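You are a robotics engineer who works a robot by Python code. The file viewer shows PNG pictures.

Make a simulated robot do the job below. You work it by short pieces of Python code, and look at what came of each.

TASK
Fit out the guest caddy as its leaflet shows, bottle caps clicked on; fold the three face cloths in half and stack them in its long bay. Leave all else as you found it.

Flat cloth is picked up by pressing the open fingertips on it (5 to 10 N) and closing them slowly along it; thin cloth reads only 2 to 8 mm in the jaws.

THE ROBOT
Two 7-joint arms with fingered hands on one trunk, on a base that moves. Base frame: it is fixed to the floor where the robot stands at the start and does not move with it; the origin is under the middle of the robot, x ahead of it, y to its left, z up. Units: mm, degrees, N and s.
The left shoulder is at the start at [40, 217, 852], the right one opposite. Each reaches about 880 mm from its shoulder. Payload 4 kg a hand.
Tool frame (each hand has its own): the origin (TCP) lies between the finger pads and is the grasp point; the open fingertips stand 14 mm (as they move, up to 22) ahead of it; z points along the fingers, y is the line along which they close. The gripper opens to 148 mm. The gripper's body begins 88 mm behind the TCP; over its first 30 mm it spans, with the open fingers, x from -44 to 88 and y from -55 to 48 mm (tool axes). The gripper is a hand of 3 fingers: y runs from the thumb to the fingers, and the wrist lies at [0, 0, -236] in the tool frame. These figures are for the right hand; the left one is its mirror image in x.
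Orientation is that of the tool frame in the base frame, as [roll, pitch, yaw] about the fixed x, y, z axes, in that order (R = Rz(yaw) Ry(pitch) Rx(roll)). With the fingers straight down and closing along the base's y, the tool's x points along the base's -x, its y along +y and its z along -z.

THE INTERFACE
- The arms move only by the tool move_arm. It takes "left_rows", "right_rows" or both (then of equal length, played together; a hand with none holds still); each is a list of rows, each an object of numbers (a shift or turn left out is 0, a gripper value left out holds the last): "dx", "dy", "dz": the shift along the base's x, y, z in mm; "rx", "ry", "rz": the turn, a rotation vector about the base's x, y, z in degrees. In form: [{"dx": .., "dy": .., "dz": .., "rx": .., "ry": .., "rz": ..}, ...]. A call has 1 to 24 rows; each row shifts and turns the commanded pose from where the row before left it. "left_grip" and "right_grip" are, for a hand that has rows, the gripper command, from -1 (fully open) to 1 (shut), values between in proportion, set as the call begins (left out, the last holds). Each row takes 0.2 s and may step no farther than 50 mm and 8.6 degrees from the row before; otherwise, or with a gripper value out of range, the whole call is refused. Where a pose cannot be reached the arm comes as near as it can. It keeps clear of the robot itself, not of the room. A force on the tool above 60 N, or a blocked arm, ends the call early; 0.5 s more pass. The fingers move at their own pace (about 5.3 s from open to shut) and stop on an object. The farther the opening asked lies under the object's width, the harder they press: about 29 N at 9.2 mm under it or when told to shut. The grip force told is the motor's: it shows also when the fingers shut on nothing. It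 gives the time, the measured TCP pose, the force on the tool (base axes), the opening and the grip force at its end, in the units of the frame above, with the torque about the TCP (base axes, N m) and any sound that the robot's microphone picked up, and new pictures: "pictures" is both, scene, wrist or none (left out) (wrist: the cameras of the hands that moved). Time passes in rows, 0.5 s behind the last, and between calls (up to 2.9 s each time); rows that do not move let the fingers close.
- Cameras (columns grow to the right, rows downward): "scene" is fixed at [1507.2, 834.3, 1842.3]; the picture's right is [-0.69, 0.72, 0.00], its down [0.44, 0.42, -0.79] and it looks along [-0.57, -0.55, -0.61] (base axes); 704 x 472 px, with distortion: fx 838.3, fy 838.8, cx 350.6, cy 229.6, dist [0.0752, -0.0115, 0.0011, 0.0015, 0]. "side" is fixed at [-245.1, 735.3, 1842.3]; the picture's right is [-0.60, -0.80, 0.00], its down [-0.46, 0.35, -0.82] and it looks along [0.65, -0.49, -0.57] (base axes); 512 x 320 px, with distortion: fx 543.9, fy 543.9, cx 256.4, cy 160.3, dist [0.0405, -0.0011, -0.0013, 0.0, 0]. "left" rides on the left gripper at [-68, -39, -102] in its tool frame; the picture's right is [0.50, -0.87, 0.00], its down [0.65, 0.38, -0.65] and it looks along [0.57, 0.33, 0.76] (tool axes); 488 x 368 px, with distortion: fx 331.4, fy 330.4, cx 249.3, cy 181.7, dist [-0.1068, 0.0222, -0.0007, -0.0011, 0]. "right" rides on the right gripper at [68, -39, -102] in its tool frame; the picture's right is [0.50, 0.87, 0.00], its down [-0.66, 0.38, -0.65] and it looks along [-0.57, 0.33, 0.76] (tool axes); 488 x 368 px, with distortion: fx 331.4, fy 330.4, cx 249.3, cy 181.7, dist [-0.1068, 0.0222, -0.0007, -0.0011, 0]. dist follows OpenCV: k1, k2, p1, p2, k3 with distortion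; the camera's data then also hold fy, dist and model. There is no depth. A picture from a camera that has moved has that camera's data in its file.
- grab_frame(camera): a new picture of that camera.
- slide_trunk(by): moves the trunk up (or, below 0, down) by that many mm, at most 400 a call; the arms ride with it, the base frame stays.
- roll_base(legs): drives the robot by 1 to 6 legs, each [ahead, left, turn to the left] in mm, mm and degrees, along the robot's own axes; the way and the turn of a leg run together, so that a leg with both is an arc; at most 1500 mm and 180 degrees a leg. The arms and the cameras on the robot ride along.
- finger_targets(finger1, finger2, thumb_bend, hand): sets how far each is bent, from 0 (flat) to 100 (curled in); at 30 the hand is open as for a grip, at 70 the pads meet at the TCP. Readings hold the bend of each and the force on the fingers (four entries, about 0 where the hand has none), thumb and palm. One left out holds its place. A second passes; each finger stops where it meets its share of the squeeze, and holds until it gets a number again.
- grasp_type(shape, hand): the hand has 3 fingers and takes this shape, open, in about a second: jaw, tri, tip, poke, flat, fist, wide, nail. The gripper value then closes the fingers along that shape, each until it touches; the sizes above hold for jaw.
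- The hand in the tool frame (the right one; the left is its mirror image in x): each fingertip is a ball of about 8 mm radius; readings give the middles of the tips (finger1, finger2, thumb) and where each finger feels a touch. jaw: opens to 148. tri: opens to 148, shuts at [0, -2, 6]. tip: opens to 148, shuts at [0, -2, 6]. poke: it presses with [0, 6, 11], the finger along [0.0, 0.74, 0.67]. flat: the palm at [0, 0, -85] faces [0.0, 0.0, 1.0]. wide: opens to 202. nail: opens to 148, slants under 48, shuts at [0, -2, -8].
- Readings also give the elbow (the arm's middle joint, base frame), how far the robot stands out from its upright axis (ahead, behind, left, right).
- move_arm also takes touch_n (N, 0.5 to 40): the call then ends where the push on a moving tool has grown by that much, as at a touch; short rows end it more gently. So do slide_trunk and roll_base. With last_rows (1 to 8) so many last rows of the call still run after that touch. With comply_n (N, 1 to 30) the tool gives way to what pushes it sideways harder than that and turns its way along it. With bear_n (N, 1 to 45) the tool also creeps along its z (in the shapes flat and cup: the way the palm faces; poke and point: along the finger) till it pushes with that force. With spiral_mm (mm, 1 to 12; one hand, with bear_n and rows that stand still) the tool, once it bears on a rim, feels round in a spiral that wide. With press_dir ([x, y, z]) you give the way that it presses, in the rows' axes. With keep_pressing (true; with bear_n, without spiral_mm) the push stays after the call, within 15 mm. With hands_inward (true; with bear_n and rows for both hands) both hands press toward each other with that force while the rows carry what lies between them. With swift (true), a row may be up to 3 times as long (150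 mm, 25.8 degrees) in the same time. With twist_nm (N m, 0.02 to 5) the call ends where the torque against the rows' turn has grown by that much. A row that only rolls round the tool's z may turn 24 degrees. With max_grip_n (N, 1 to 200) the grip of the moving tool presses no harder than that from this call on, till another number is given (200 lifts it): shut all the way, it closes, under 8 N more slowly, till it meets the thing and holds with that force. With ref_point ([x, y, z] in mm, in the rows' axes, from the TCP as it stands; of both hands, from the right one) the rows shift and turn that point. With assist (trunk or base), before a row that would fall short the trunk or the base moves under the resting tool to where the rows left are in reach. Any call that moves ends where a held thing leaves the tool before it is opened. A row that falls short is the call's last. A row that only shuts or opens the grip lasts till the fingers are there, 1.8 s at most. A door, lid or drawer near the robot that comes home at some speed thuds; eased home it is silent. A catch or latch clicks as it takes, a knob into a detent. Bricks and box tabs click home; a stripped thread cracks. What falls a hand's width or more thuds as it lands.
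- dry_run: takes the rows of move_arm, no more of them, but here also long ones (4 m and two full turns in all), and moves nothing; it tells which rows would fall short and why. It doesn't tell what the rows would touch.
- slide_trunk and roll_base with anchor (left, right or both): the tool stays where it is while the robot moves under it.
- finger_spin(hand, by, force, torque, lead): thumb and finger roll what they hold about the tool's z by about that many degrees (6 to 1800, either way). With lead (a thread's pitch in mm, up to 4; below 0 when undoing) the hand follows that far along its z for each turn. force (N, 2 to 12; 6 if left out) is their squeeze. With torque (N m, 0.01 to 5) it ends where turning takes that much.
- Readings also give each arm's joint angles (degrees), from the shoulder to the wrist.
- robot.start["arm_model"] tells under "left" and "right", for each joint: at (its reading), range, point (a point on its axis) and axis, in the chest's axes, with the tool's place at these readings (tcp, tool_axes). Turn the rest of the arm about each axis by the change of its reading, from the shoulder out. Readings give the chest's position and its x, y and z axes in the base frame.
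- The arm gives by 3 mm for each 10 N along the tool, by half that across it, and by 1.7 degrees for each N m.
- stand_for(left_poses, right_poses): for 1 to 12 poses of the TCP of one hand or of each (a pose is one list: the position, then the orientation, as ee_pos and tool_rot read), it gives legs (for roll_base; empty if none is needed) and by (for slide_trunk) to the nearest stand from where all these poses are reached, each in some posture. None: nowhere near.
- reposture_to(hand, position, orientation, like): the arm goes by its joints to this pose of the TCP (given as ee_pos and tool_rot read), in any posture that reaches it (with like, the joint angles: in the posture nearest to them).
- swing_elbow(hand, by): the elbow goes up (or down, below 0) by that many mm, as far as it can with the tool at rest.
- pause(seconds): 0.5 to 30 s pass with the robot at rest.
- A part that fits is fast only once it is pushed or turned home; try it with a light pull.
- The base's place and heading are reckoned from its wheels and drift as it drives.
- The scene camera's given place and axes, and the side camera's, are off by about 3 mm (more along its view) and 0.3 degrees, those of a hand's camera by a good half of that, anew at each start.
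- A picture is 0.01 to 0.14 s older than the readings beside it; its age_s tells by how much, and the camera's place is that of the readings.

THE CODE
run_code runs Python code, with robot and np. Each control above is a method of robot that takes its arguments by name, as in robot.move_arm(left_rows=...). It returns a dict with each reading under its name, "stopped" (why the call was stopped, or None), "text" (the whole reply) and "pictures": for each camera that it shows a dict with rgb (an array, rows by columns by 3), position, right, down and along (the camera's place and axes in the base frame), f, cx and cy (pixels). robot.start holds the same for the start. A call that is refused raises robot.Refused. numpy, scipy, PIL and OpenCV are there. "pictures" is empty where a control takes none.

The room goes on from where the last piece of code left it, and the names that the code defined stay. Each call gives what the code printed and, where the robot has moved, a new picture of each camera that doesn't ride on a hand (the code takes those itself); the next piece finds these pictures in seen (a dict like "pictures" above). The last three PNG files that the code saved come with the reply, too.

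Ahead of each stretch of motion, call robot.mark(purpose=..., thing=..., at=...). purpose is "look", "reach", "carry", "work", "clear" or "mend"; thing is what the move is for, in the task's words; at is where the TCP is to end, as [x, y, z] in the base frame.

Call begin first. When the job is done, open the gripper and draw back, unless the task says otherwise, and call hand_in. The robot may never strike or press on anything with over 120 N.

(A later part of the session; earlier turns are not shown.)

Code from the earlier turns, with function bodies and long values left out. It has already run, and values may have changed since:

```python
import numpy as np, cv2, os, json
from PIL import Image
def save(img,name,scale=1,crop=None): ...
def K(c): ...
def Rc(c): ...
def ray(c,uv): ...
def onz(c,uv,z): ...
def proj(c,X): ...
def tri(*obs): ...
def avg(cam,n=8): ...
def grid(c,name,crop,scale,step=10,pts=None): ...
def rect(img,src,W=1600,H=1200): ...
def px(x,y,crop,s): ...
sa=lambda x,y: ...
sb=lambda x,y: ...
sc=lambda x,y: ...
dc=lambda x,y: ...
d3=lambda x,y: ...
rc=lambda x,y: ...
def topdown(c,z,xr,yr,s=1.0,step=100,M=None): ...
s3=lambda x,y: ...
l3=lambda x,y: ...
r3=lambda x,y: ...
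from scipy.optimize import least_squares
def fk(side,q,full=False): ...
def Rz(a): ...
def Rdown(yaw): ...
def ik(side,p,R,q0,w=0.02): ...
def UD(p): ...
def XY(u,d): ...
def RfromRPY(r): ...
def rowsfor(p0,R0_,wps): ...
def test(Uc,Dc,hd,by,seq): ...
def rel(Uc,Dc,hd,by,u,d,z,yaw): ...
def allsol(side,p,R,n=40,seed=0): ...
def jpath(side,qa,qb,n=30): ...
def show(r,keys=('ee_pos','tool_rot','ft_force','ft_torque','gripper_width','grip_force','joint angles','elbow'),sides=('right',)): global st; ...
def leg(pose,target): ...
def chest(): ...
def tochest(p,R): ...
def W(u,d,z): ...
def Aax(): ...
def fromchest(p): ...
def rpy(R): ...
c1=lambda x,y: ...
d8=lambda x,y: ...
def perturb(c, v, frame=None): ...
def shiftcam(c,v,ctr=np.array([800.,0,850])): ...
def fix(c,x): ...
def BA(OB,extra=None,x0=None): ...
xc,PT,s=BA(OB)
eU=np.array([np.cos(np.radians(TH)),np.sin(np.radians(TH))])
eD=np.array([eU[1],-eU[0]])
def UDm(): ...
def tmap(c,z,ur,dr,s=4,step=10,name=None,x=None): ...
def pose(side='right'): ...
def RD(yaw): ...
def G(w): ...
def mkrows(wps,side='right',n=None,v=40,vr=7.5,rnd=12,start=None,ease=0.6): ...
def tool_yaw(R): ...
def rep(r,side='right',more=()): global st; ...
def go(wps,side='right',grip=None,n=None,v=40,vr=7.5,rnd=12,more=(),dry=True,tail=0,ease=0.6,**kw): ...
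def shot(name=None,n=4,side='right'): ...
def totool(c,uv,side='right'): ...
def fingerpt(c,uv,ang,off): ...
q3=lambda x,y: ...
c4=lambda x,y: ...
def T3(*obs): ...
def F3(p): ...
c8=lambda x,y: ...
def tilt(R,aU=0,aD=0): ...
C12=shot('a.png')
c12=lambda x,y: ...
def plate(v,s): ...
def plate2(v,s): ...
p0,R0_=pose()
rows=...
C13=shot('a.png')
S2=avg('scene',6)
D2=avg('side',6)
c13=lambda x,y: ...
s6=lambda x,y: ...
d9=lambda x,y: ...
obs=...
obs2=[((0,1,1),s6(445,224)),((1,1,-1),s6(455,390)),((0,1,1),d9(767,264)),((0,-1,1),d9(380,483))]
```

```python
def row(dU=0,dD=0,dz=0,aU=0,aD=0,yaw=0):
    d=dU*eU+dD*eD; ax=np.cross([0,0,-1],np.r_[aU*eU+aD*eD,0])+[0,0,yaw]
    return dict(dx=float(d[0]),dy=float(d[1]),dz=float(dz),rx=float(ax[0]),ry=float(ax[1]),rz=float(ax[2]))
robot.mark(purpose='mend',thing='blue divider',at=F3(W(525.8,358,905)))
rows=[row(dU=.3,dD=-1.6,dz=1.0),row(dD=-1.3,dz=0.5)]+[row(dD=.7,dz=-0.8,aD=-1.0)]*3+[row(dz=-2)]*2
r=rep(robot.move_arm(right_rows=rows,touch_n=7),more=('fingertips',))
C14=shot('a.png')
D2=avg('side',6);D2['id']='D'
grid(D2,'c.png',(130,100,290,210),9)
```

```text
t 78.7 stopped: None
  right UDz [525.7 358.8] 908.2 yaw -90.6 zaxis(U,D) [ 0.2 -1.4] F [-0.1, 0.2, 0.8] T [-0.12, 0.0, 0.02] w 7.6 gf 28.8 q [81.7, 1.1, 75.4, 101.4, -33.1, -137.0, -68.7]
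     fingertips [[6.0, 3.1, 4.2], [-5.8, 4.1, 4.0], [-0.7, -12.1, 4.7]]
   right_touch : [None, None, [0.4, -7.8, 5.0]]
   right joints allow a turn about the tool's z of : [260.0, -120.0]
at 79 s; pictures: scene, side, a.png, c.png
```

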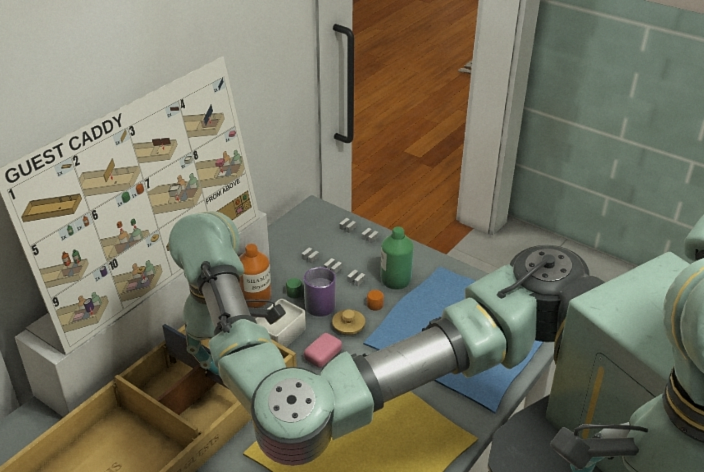

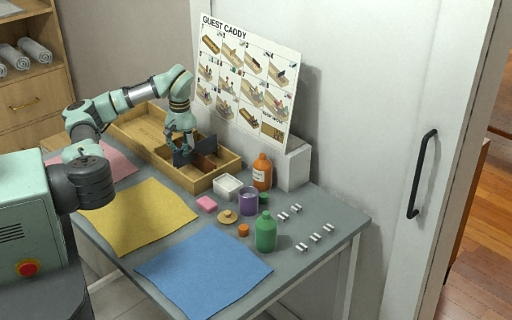

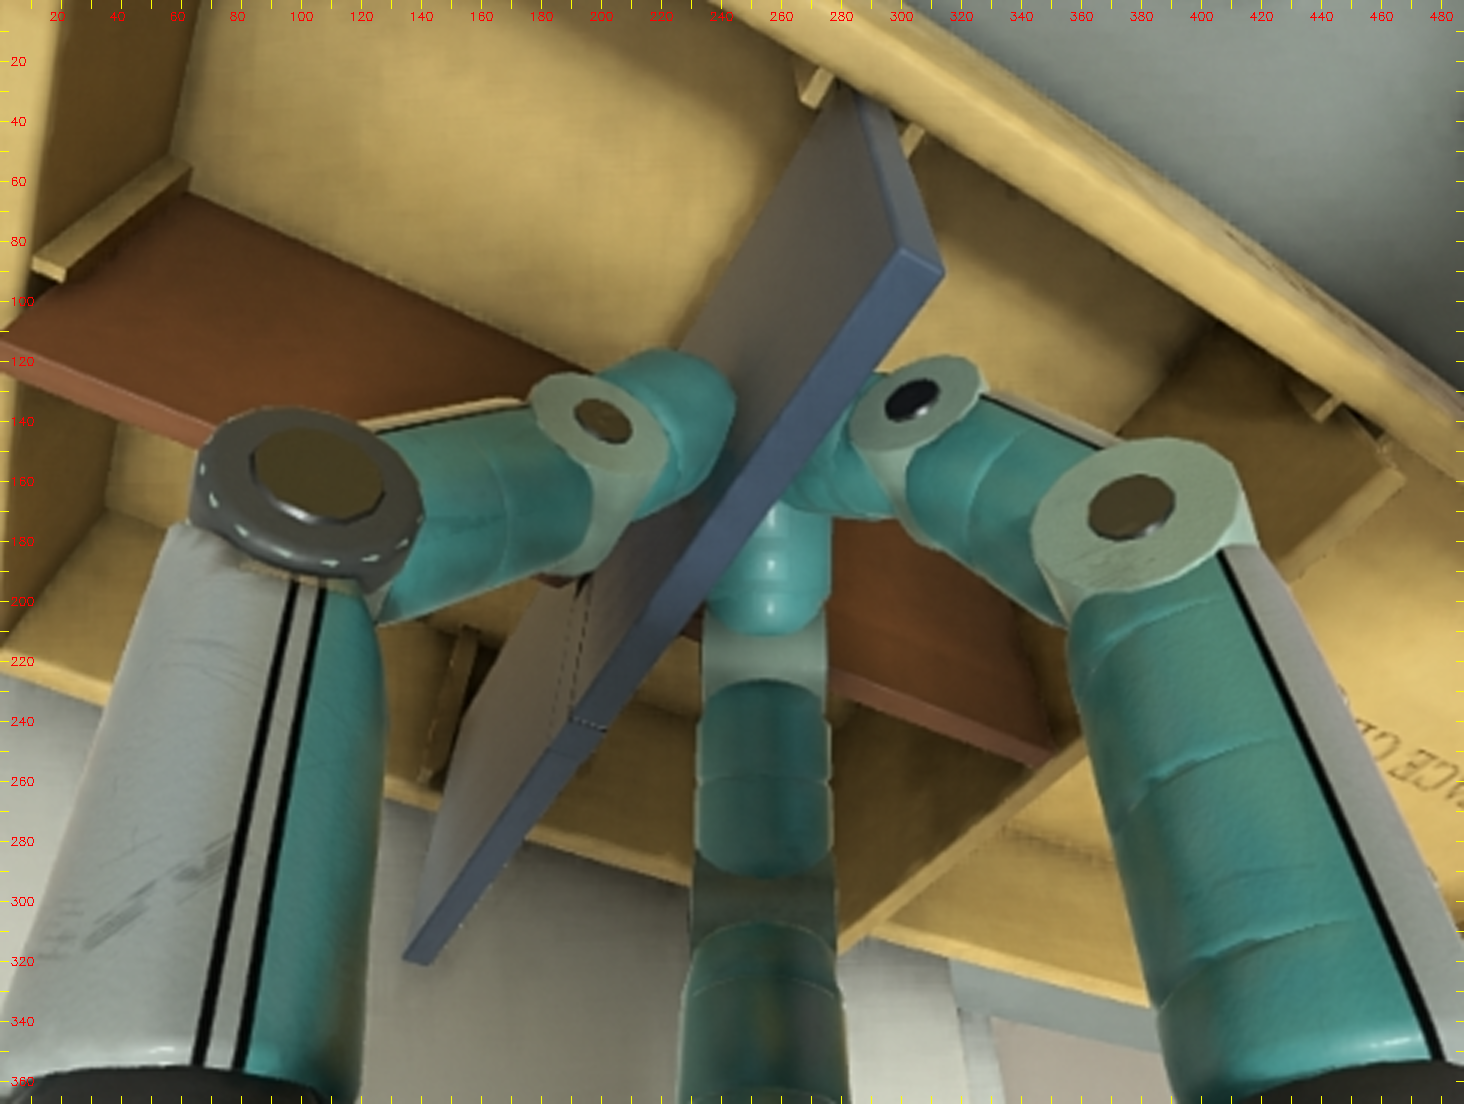

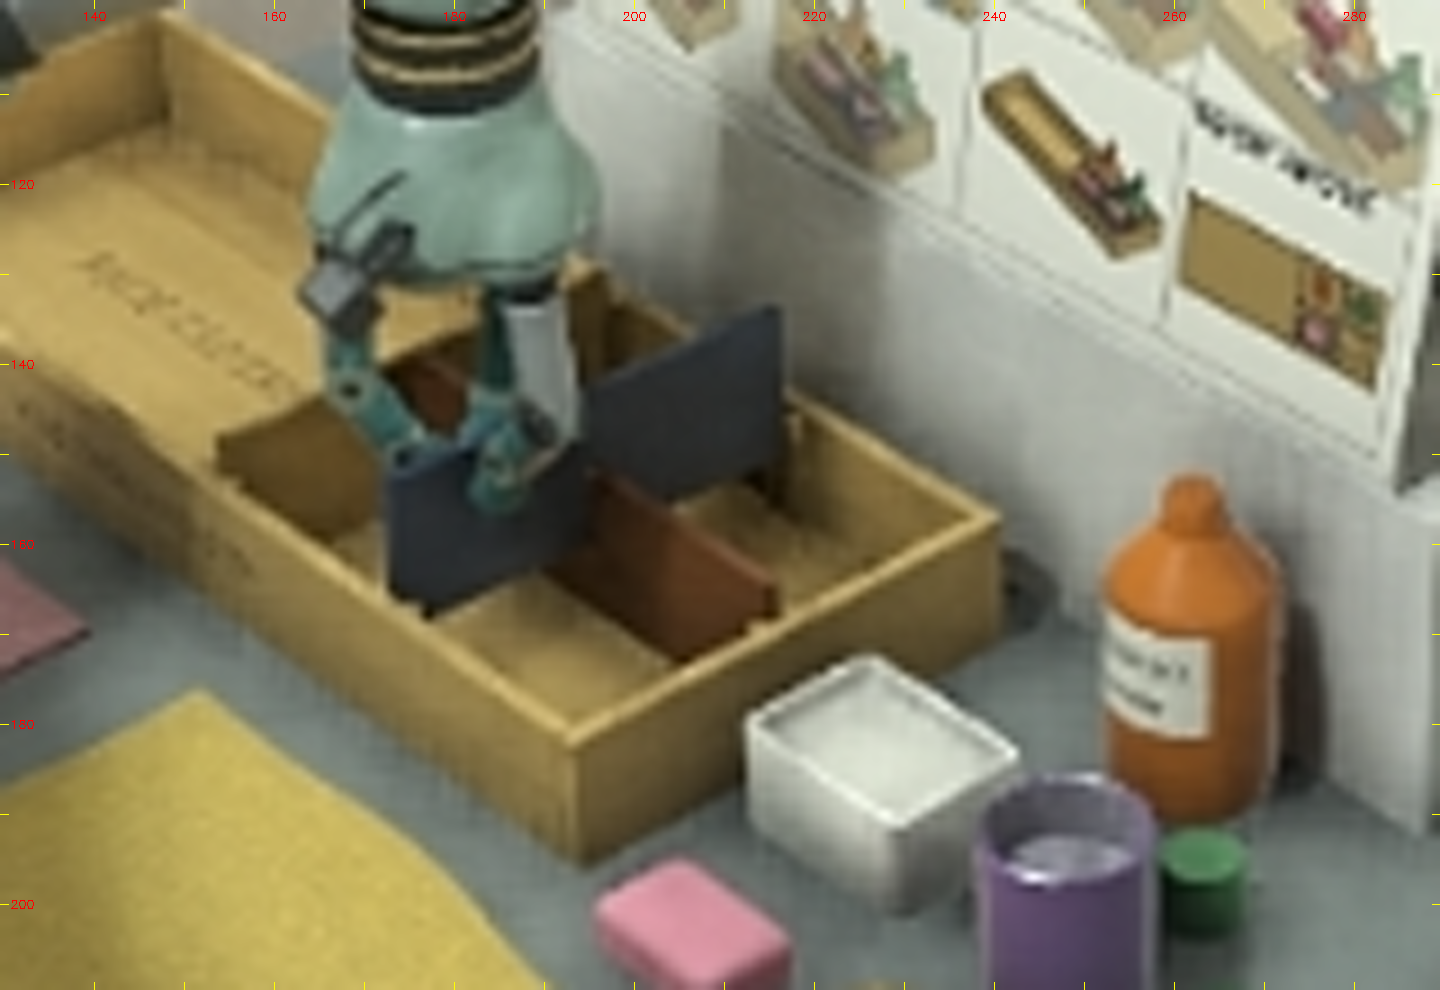

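```python
c14=lambda x,y:(C14,px(x,y,(0,0),3)); d9=lambda x,y:(D2,px(x,y,(130,100),9))
obs=[((-1,-1,1),c14(902,248)),((1,-1,1),c14(944,271)),((-1,1,1),c14(402,957)),((1,1,1),c14(426,965)),((-1,1,-1),c14(462,722))]
obs2=[((0,1,1),d9(777,306)),((0,-1,1),d9(388,487))]
for ob in (obs,obs+obs2):
    f=lambda v:np.concatenate([proj(fix(c,xc),plate2(v,s))[0]-uv for s,(c,uv) in ob]+[[(v[6]-171.5)*4,(v[7]-60.5)*4,(v[8]-5.2)*4]])
    s=least_squares(f,[520,405,900,0,0,0,171.5,61,6]); v=s.x; print(v.round(2).tolist(),s.fun.round(1))
    for k in(-1,1): print(UD(plate2(v,(0,k,-1))),plate2(v,(0,k,-1))[2].round(1))
```

```text
[521.61, 404.42, 887.44, -1.89, 0.04, 0.18, 171.5, 60.51, 5.15] [-0.1 -0.2  0.1  0.3 -0.1  0.2  0.1 -0.3 -0.   0.1 -0.   0.  -0.2]
[521.9 317.7] 860.0
[521.3 489.1] 854.4
[522.0, 405.1, 886.44, -1.47, -0.02, 0.36, 171.49, 60.53, 5.17] [-0.  -0.3  0.   0.2 -0.1  0.   0.2 -0.5 -0.1  0.5  0.4 -0.4 -0.2 -0.9
 -0.   0.1 -0.1]
[522.6 318.6] 858.4
[521.5 490. ] 854.0
at 79 s; pictures: none, as the robot has not moved
```

```python
robot.mark(purpose='work',thing='blue divider',at=F3(W(525.5,357.8,874)))
rows=[row(dU=-.2,dD=-.5,dz=-2,aD=.75),row(dU=-.2,dD=-.5,dz=-3,aD=.75)]+[row(dz=-4)]*6+[row(dz=-2.5)]*4
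r=rep(robot.move_arm(right_rows=rows,touch_n=7),more=('fingertips',))
C15=shot('a.png')
D2=avg('side',6);D2['id']='D'
grid(D2,'c.png',(130,100,290,210),9)
```

```text
t 81.7 stopped: stopped in row 12 (right hand): the force on the tool changed by as much as was asked; the commanded pose now lies on the row's line, as far along as the tool got
  right UDz [525.6 357.2] 875.7 yaw -90.5 zaxis(U,D) [0.3 0.1] F [-0.6, -0.1, 2.1] T [-0.08, -0.05, 0.01] w 8.0 gf 28.9 q [77.4, -0.2, 76.7, 103.3, -30.3, -133.8, -70.4]
     fingertips [[5.1, 3.8, 4.3], [-5.8, 4.1, 4.0], [-0.7, -12.1, 4.7]]
   right_touch : [None, None, [0.3, -7.9, 5.2]]
   right joints allow a turn about the tool's z of : [260.0, -130.0]
   stopped in row 12 (right hand) : the force on the tool changed by as much as was asked; the commanded pose now lies on the row's line, as far along as the tool got
at 82 s; pictures: scene, side, a.png, c.png
```

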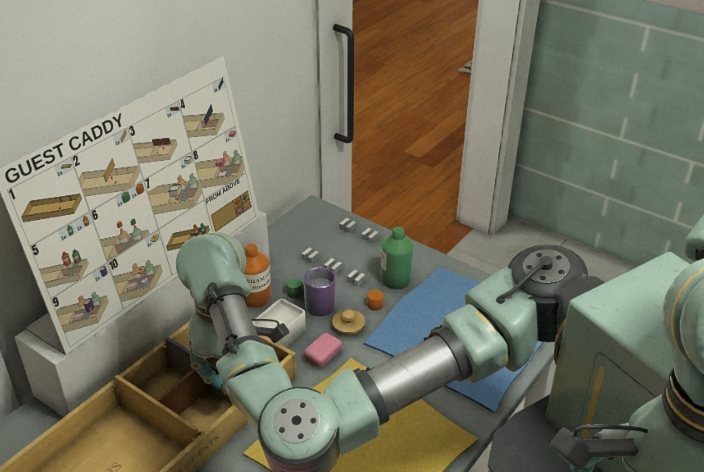

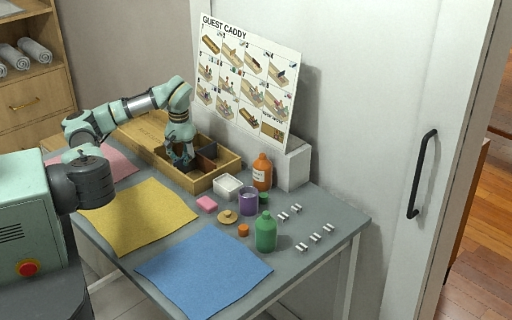

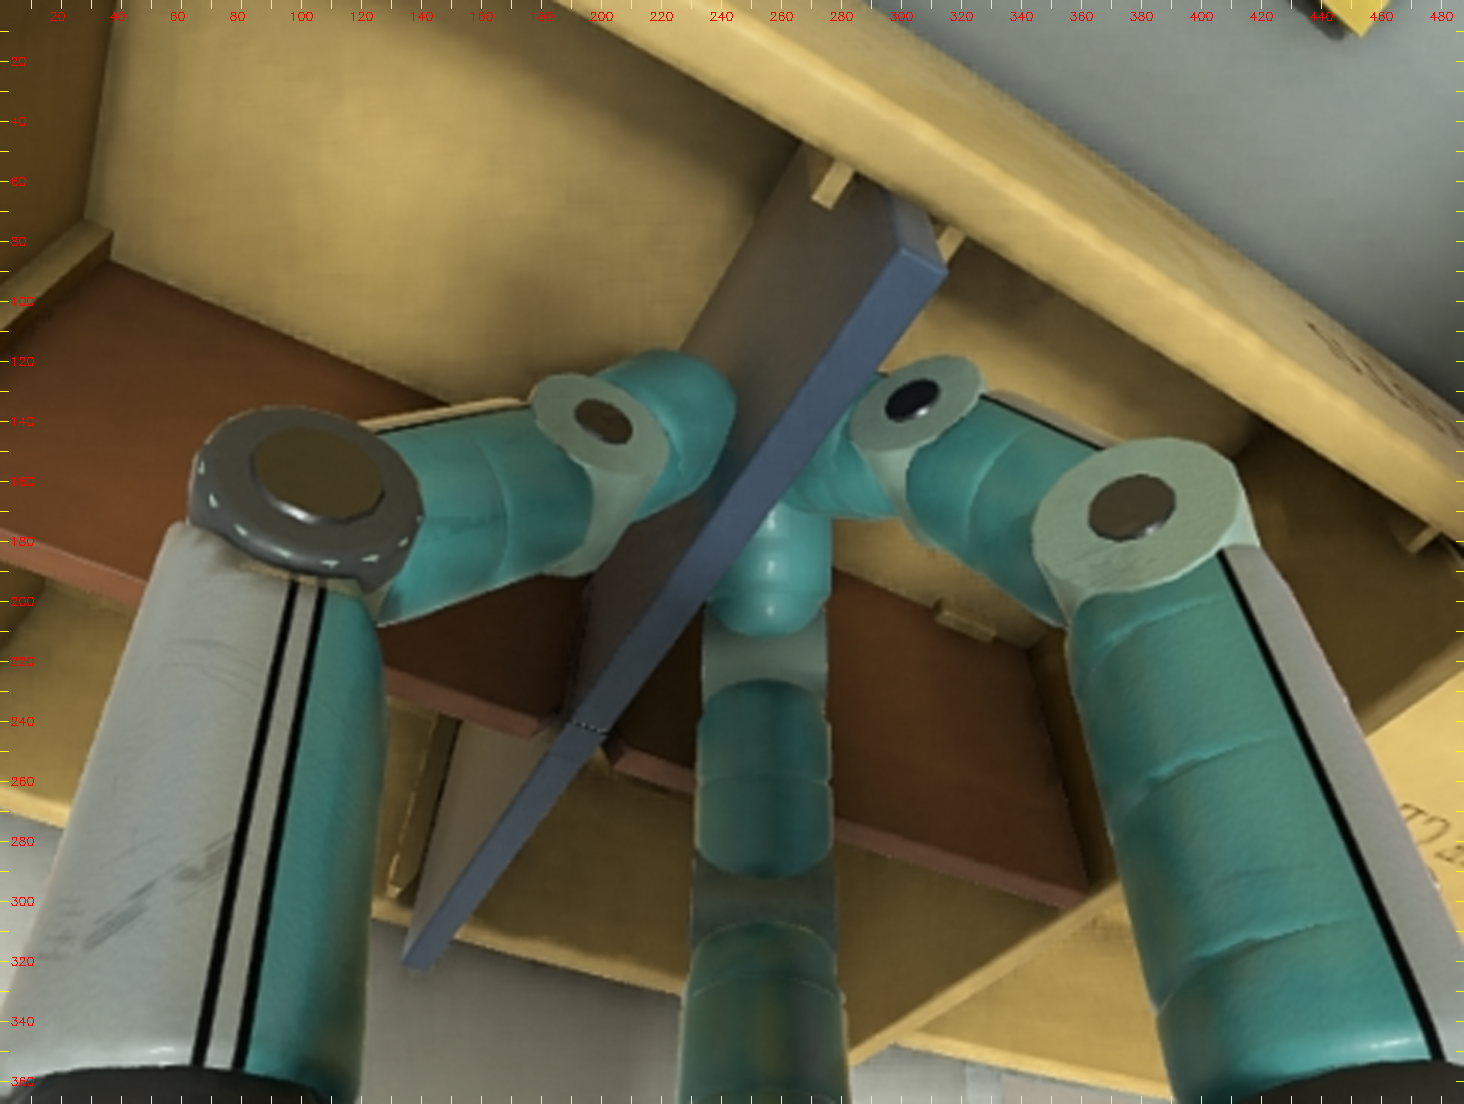

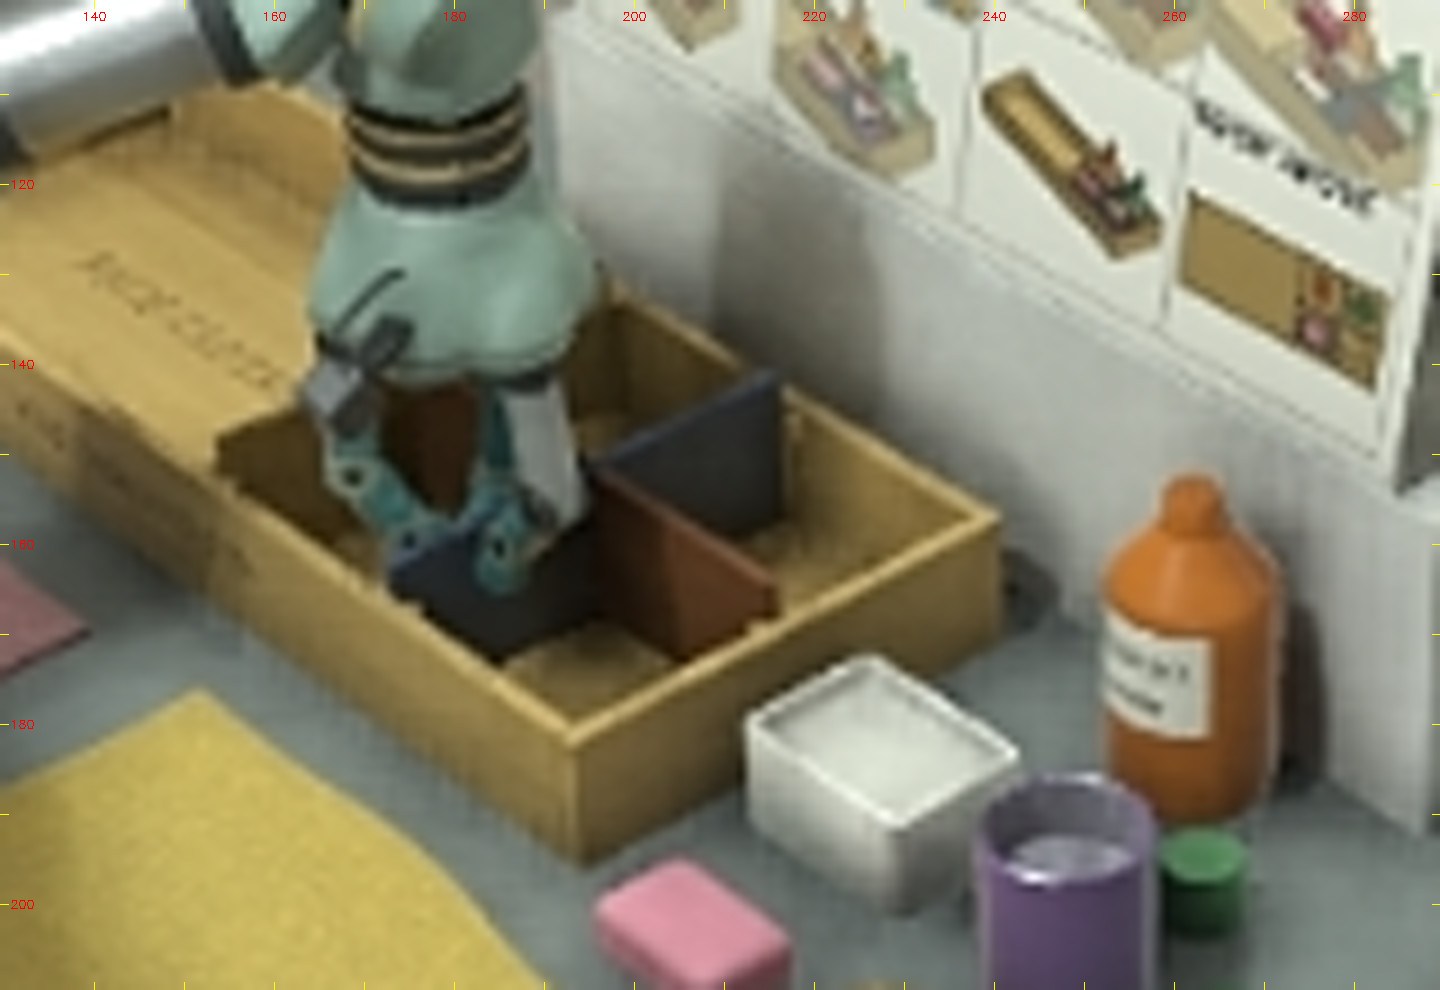

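```python
robot.mark(purpose='clear',thing='blue divider',at=F3(W(525,357,950)))
rep(robot.move_arm(right_rows=[{'dz':0}],right_grip=G(18)))
r=go([(W(525.6,357.2,905),RD(269.5))],n=3)
S3=avg('scene',4);S3['id']='S';D3=avg('side',4);D3['id']='D'
print(np.abs(S3['rgb'][235:310,230:275].astype(int)-S2['rgb'][235:310,230:275]).mean())
robot.mark(purpose='reach',thing='orange bottle',at=F3(W(310.5,490.8,937)))
RO=tilt(RD(180),0,14)
r=go([(W(520,360,975),RD(260)),(W(400,410,1000),tilt(RD(215),0,7)),(W(310.5,474,998),RO),(W(310.5,482.5,970),RO)],grip=36,n=18,rnd=14,more=('elbow',))
C16=shot('a.png')
S3=avg('scene',6);S3['id']='S';D3=avg('side',6);D3['id']='D'
grid(D3,'b.png',(180,60,330,230),7)
grid(S3,'c.png',(90,280,330,472),6)
```

```text
t 83.2 stopped: None
  right UDz [525.7 357. ] 875.0 yaw -90.5 zaxis(U,D) [0.3 0.1] F [-0.1, 0.1, 0.5] T [-0.02, -0.01, 0.01] w 16.4 gf 0.1 q [77.3, -0.3, 76.8, 103.4, -30.2, -133.7, -70.4]
   left_mean force : [-0.09, 0.24, -0.09]
   right_mean force : [-0.08, -0.17, 1.25]
   right joints allow a turn about the tool's z of : [260.0, -130.0]
t 84.4 stopped: None
  right UDz [525.4 357.5] 905.1 yaw -90.6 zaxis(U,D) [-0.4  0.1] F [-0.2, 0.2, -0.1] T [-0.04, -0.02, 0.0] w 17.6 gf 0.1 q [80.6, 0.1, 74.6, 102.8, -33.0, -135.8, -69.5]
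   right joints allow a turn about the tool's z of : [260.0, -120.0]
13.062024691358024
t 88.4 stopped: None
  right UDz [310.4 482.6] 969.8 yaw 179.9 zaxis(U,D) [ 0.1 13.9] F [0.3, 0.0, 0.0] T [0.02, 0.06, -0.02] w 36.0 gf 0.1 q [93.1, 28.9, 76.6, 98.0, -44.1, -115.1, -18.1]
     elbow [985.0, 202.0, 1144.0]
   right joints allow a turn about the tool's z of : [200.0, -190.0]
at 88 s; pictures: scene, side, a.png, b.png, c.png
```

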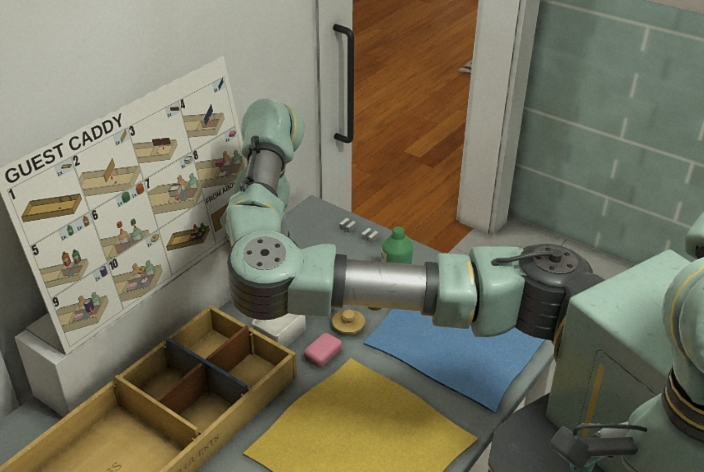

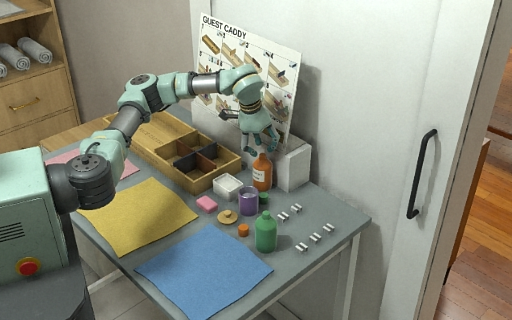

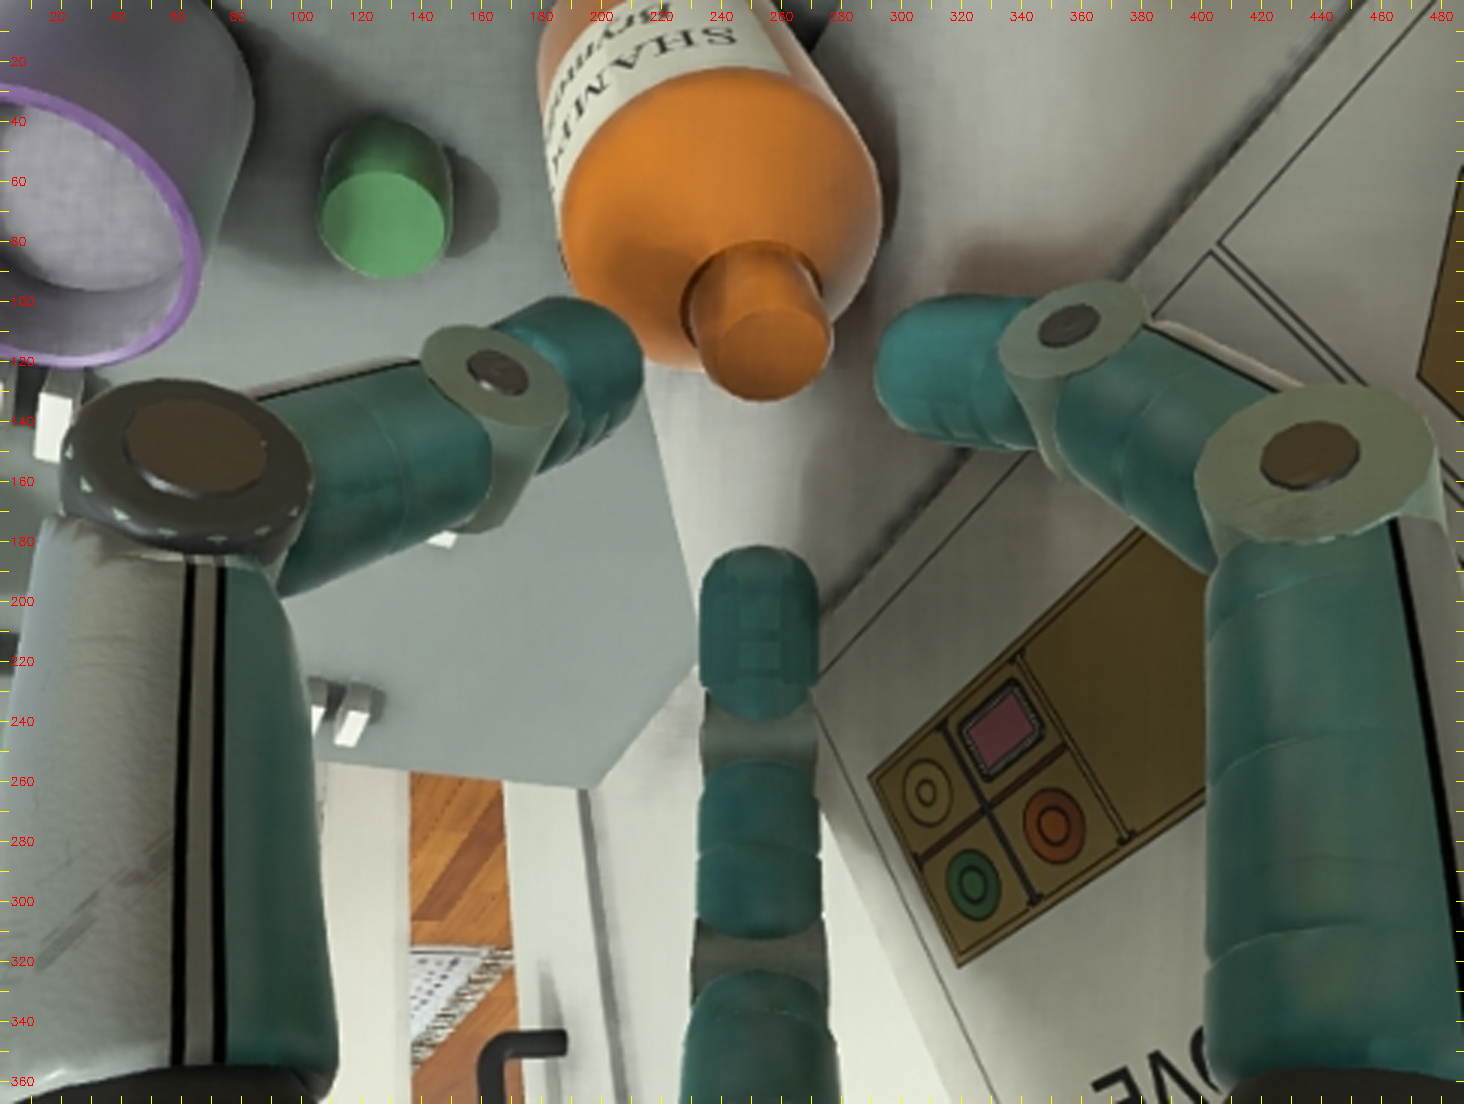

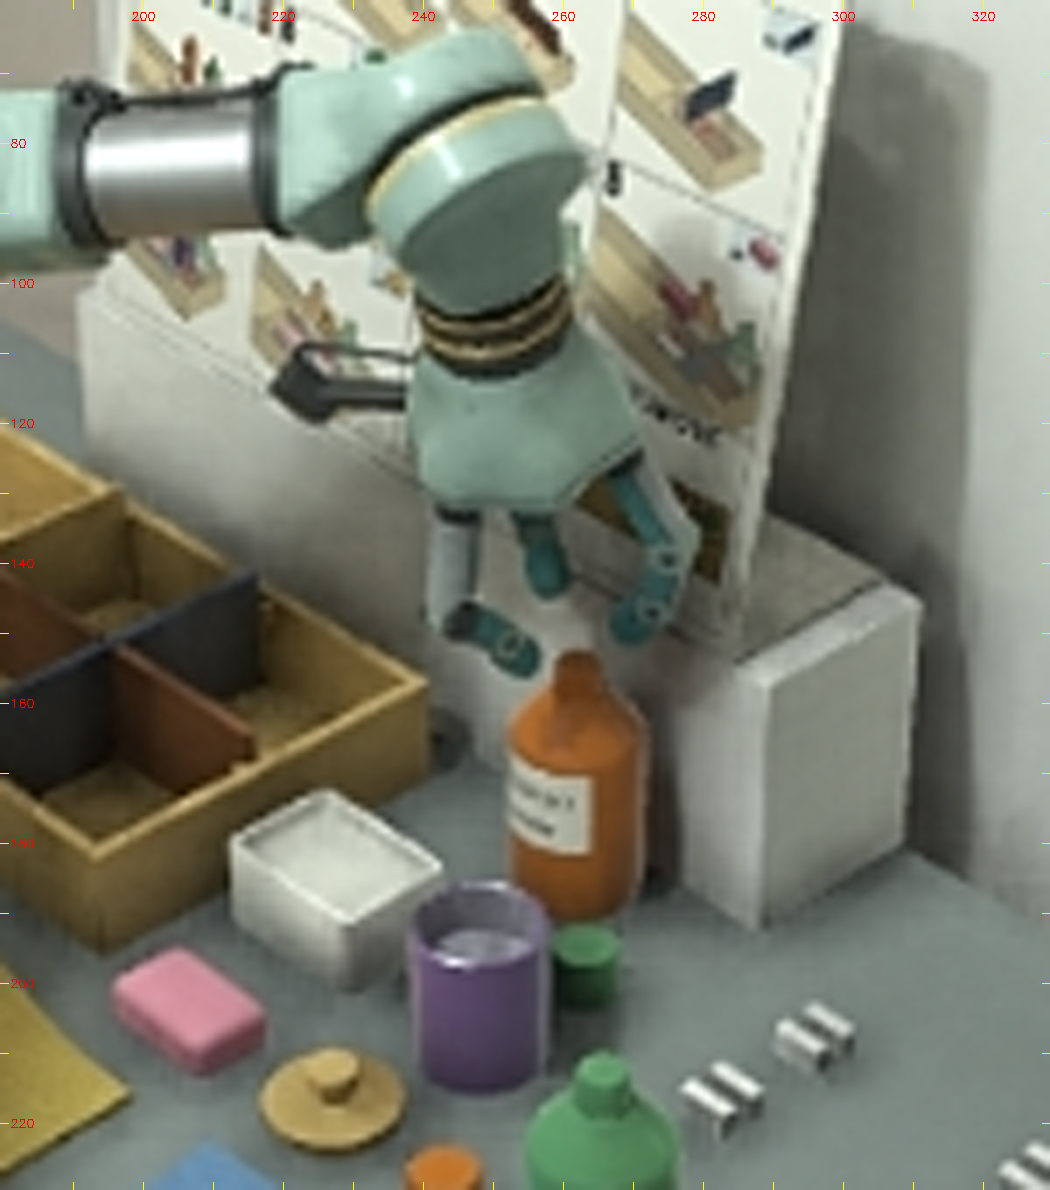

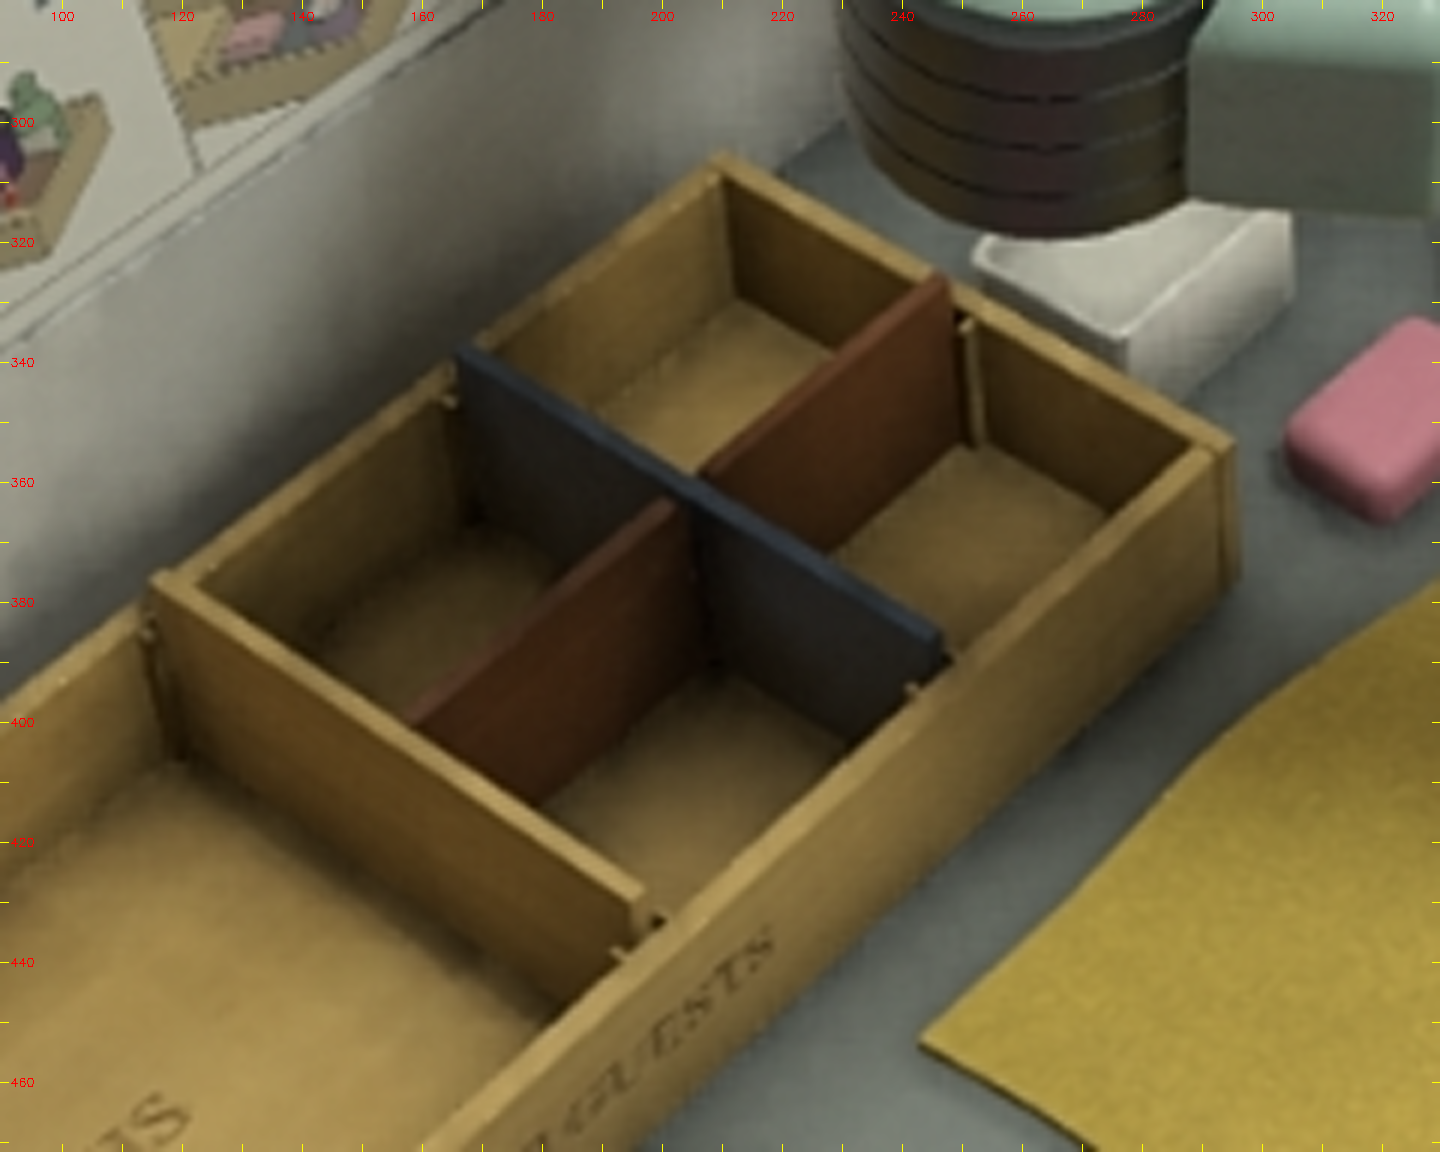

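```python
print(T3((C16,px(770,355,(0,0),3)),(D3,px(579,664,(180,60),7))))
a=tmap(C16,937.8,(280,340),(460,520),10,5)
b=tmap(C16,843.5,(227,287),(415,475),10,5)
c=tmap(C16,920,(280,340),(460,520),10,5)
Image.fromarray(np.hstack([a,b,c])).save('a.png')
```

```text
(array([311.1, 493. ]), np.float64(936.7), [1.2, 1.2])
at 88 s; pictures: a.png
```

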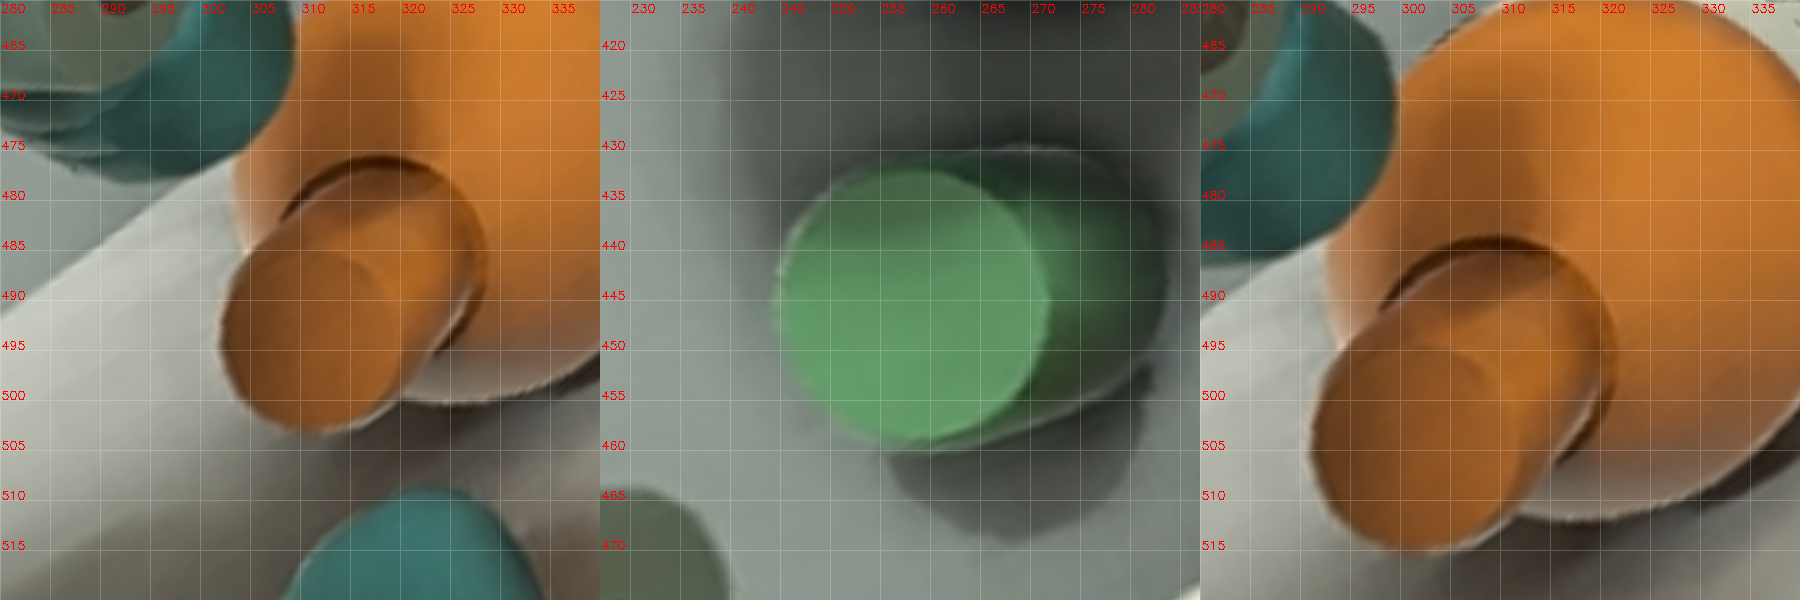

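```python
r=go([(W(311.2,491.8,937.5),RO)],n=7,touch_n=5)
assert r['stopped'] is None
r=rep(robot.move_arm(right_rows=[{'dz':0}]*1,right_grip=1),more=('fingertips','finger forces'))
C17=shot('a.png')
D3=avg('side',6);D3['id']='D'
grid(D3,'b.png',(200,90,330,230),8)
```

```text
t 90.4 stopped: None
  right UDz [311.6 492. ] 936.9 yaw 179.9 zaxis(U,D) [ 0.1 13.9] F [0.4, 0.4, -0.2] T [-0.06, 0.09, -0.02] w 36.0 gf 0.1 q [89.4, 29.4, 80.8, 96.7, -42.2, -112.0, -18.6]
   right joints allow a turn about the tool's z of : [200.0, -200.0]
t 92.3 stopped: None
  right UDz [311.2 491.8] 937.6 yaw 179.9 zaxis(U,D) [-0.  13.6] F [0.2, 1.8, 0.7] T [0.29, 0.17, -0.02] w 22.4 gf 29.0 q [89.5, 29.6, 80.7, 96.3, -42.5, -112.1, -18.3]
     fingertips [[12.6, 7.3, 4.9], [-11.4, 6.9, 5.0], [-0.1, -18.4, 4.4]]
     finger forces [21.9, 22.4, 0.1, 0.0, 25.4, 0.0]
   left_mean force : [-0.28, 0.04, -0.55]
   right_mean force : [0.27, 0.82, 0.49]
   right_touch : [[9.4, 4.2, 3.9], [-7.2, 3.7, 5.6], [-0.2, -17.1, 9.4]]
   right joints allow a turn about the tool's z of : [200.0, -200.0]
at 92 s; pictures: scene, side, a.png, b.png
```

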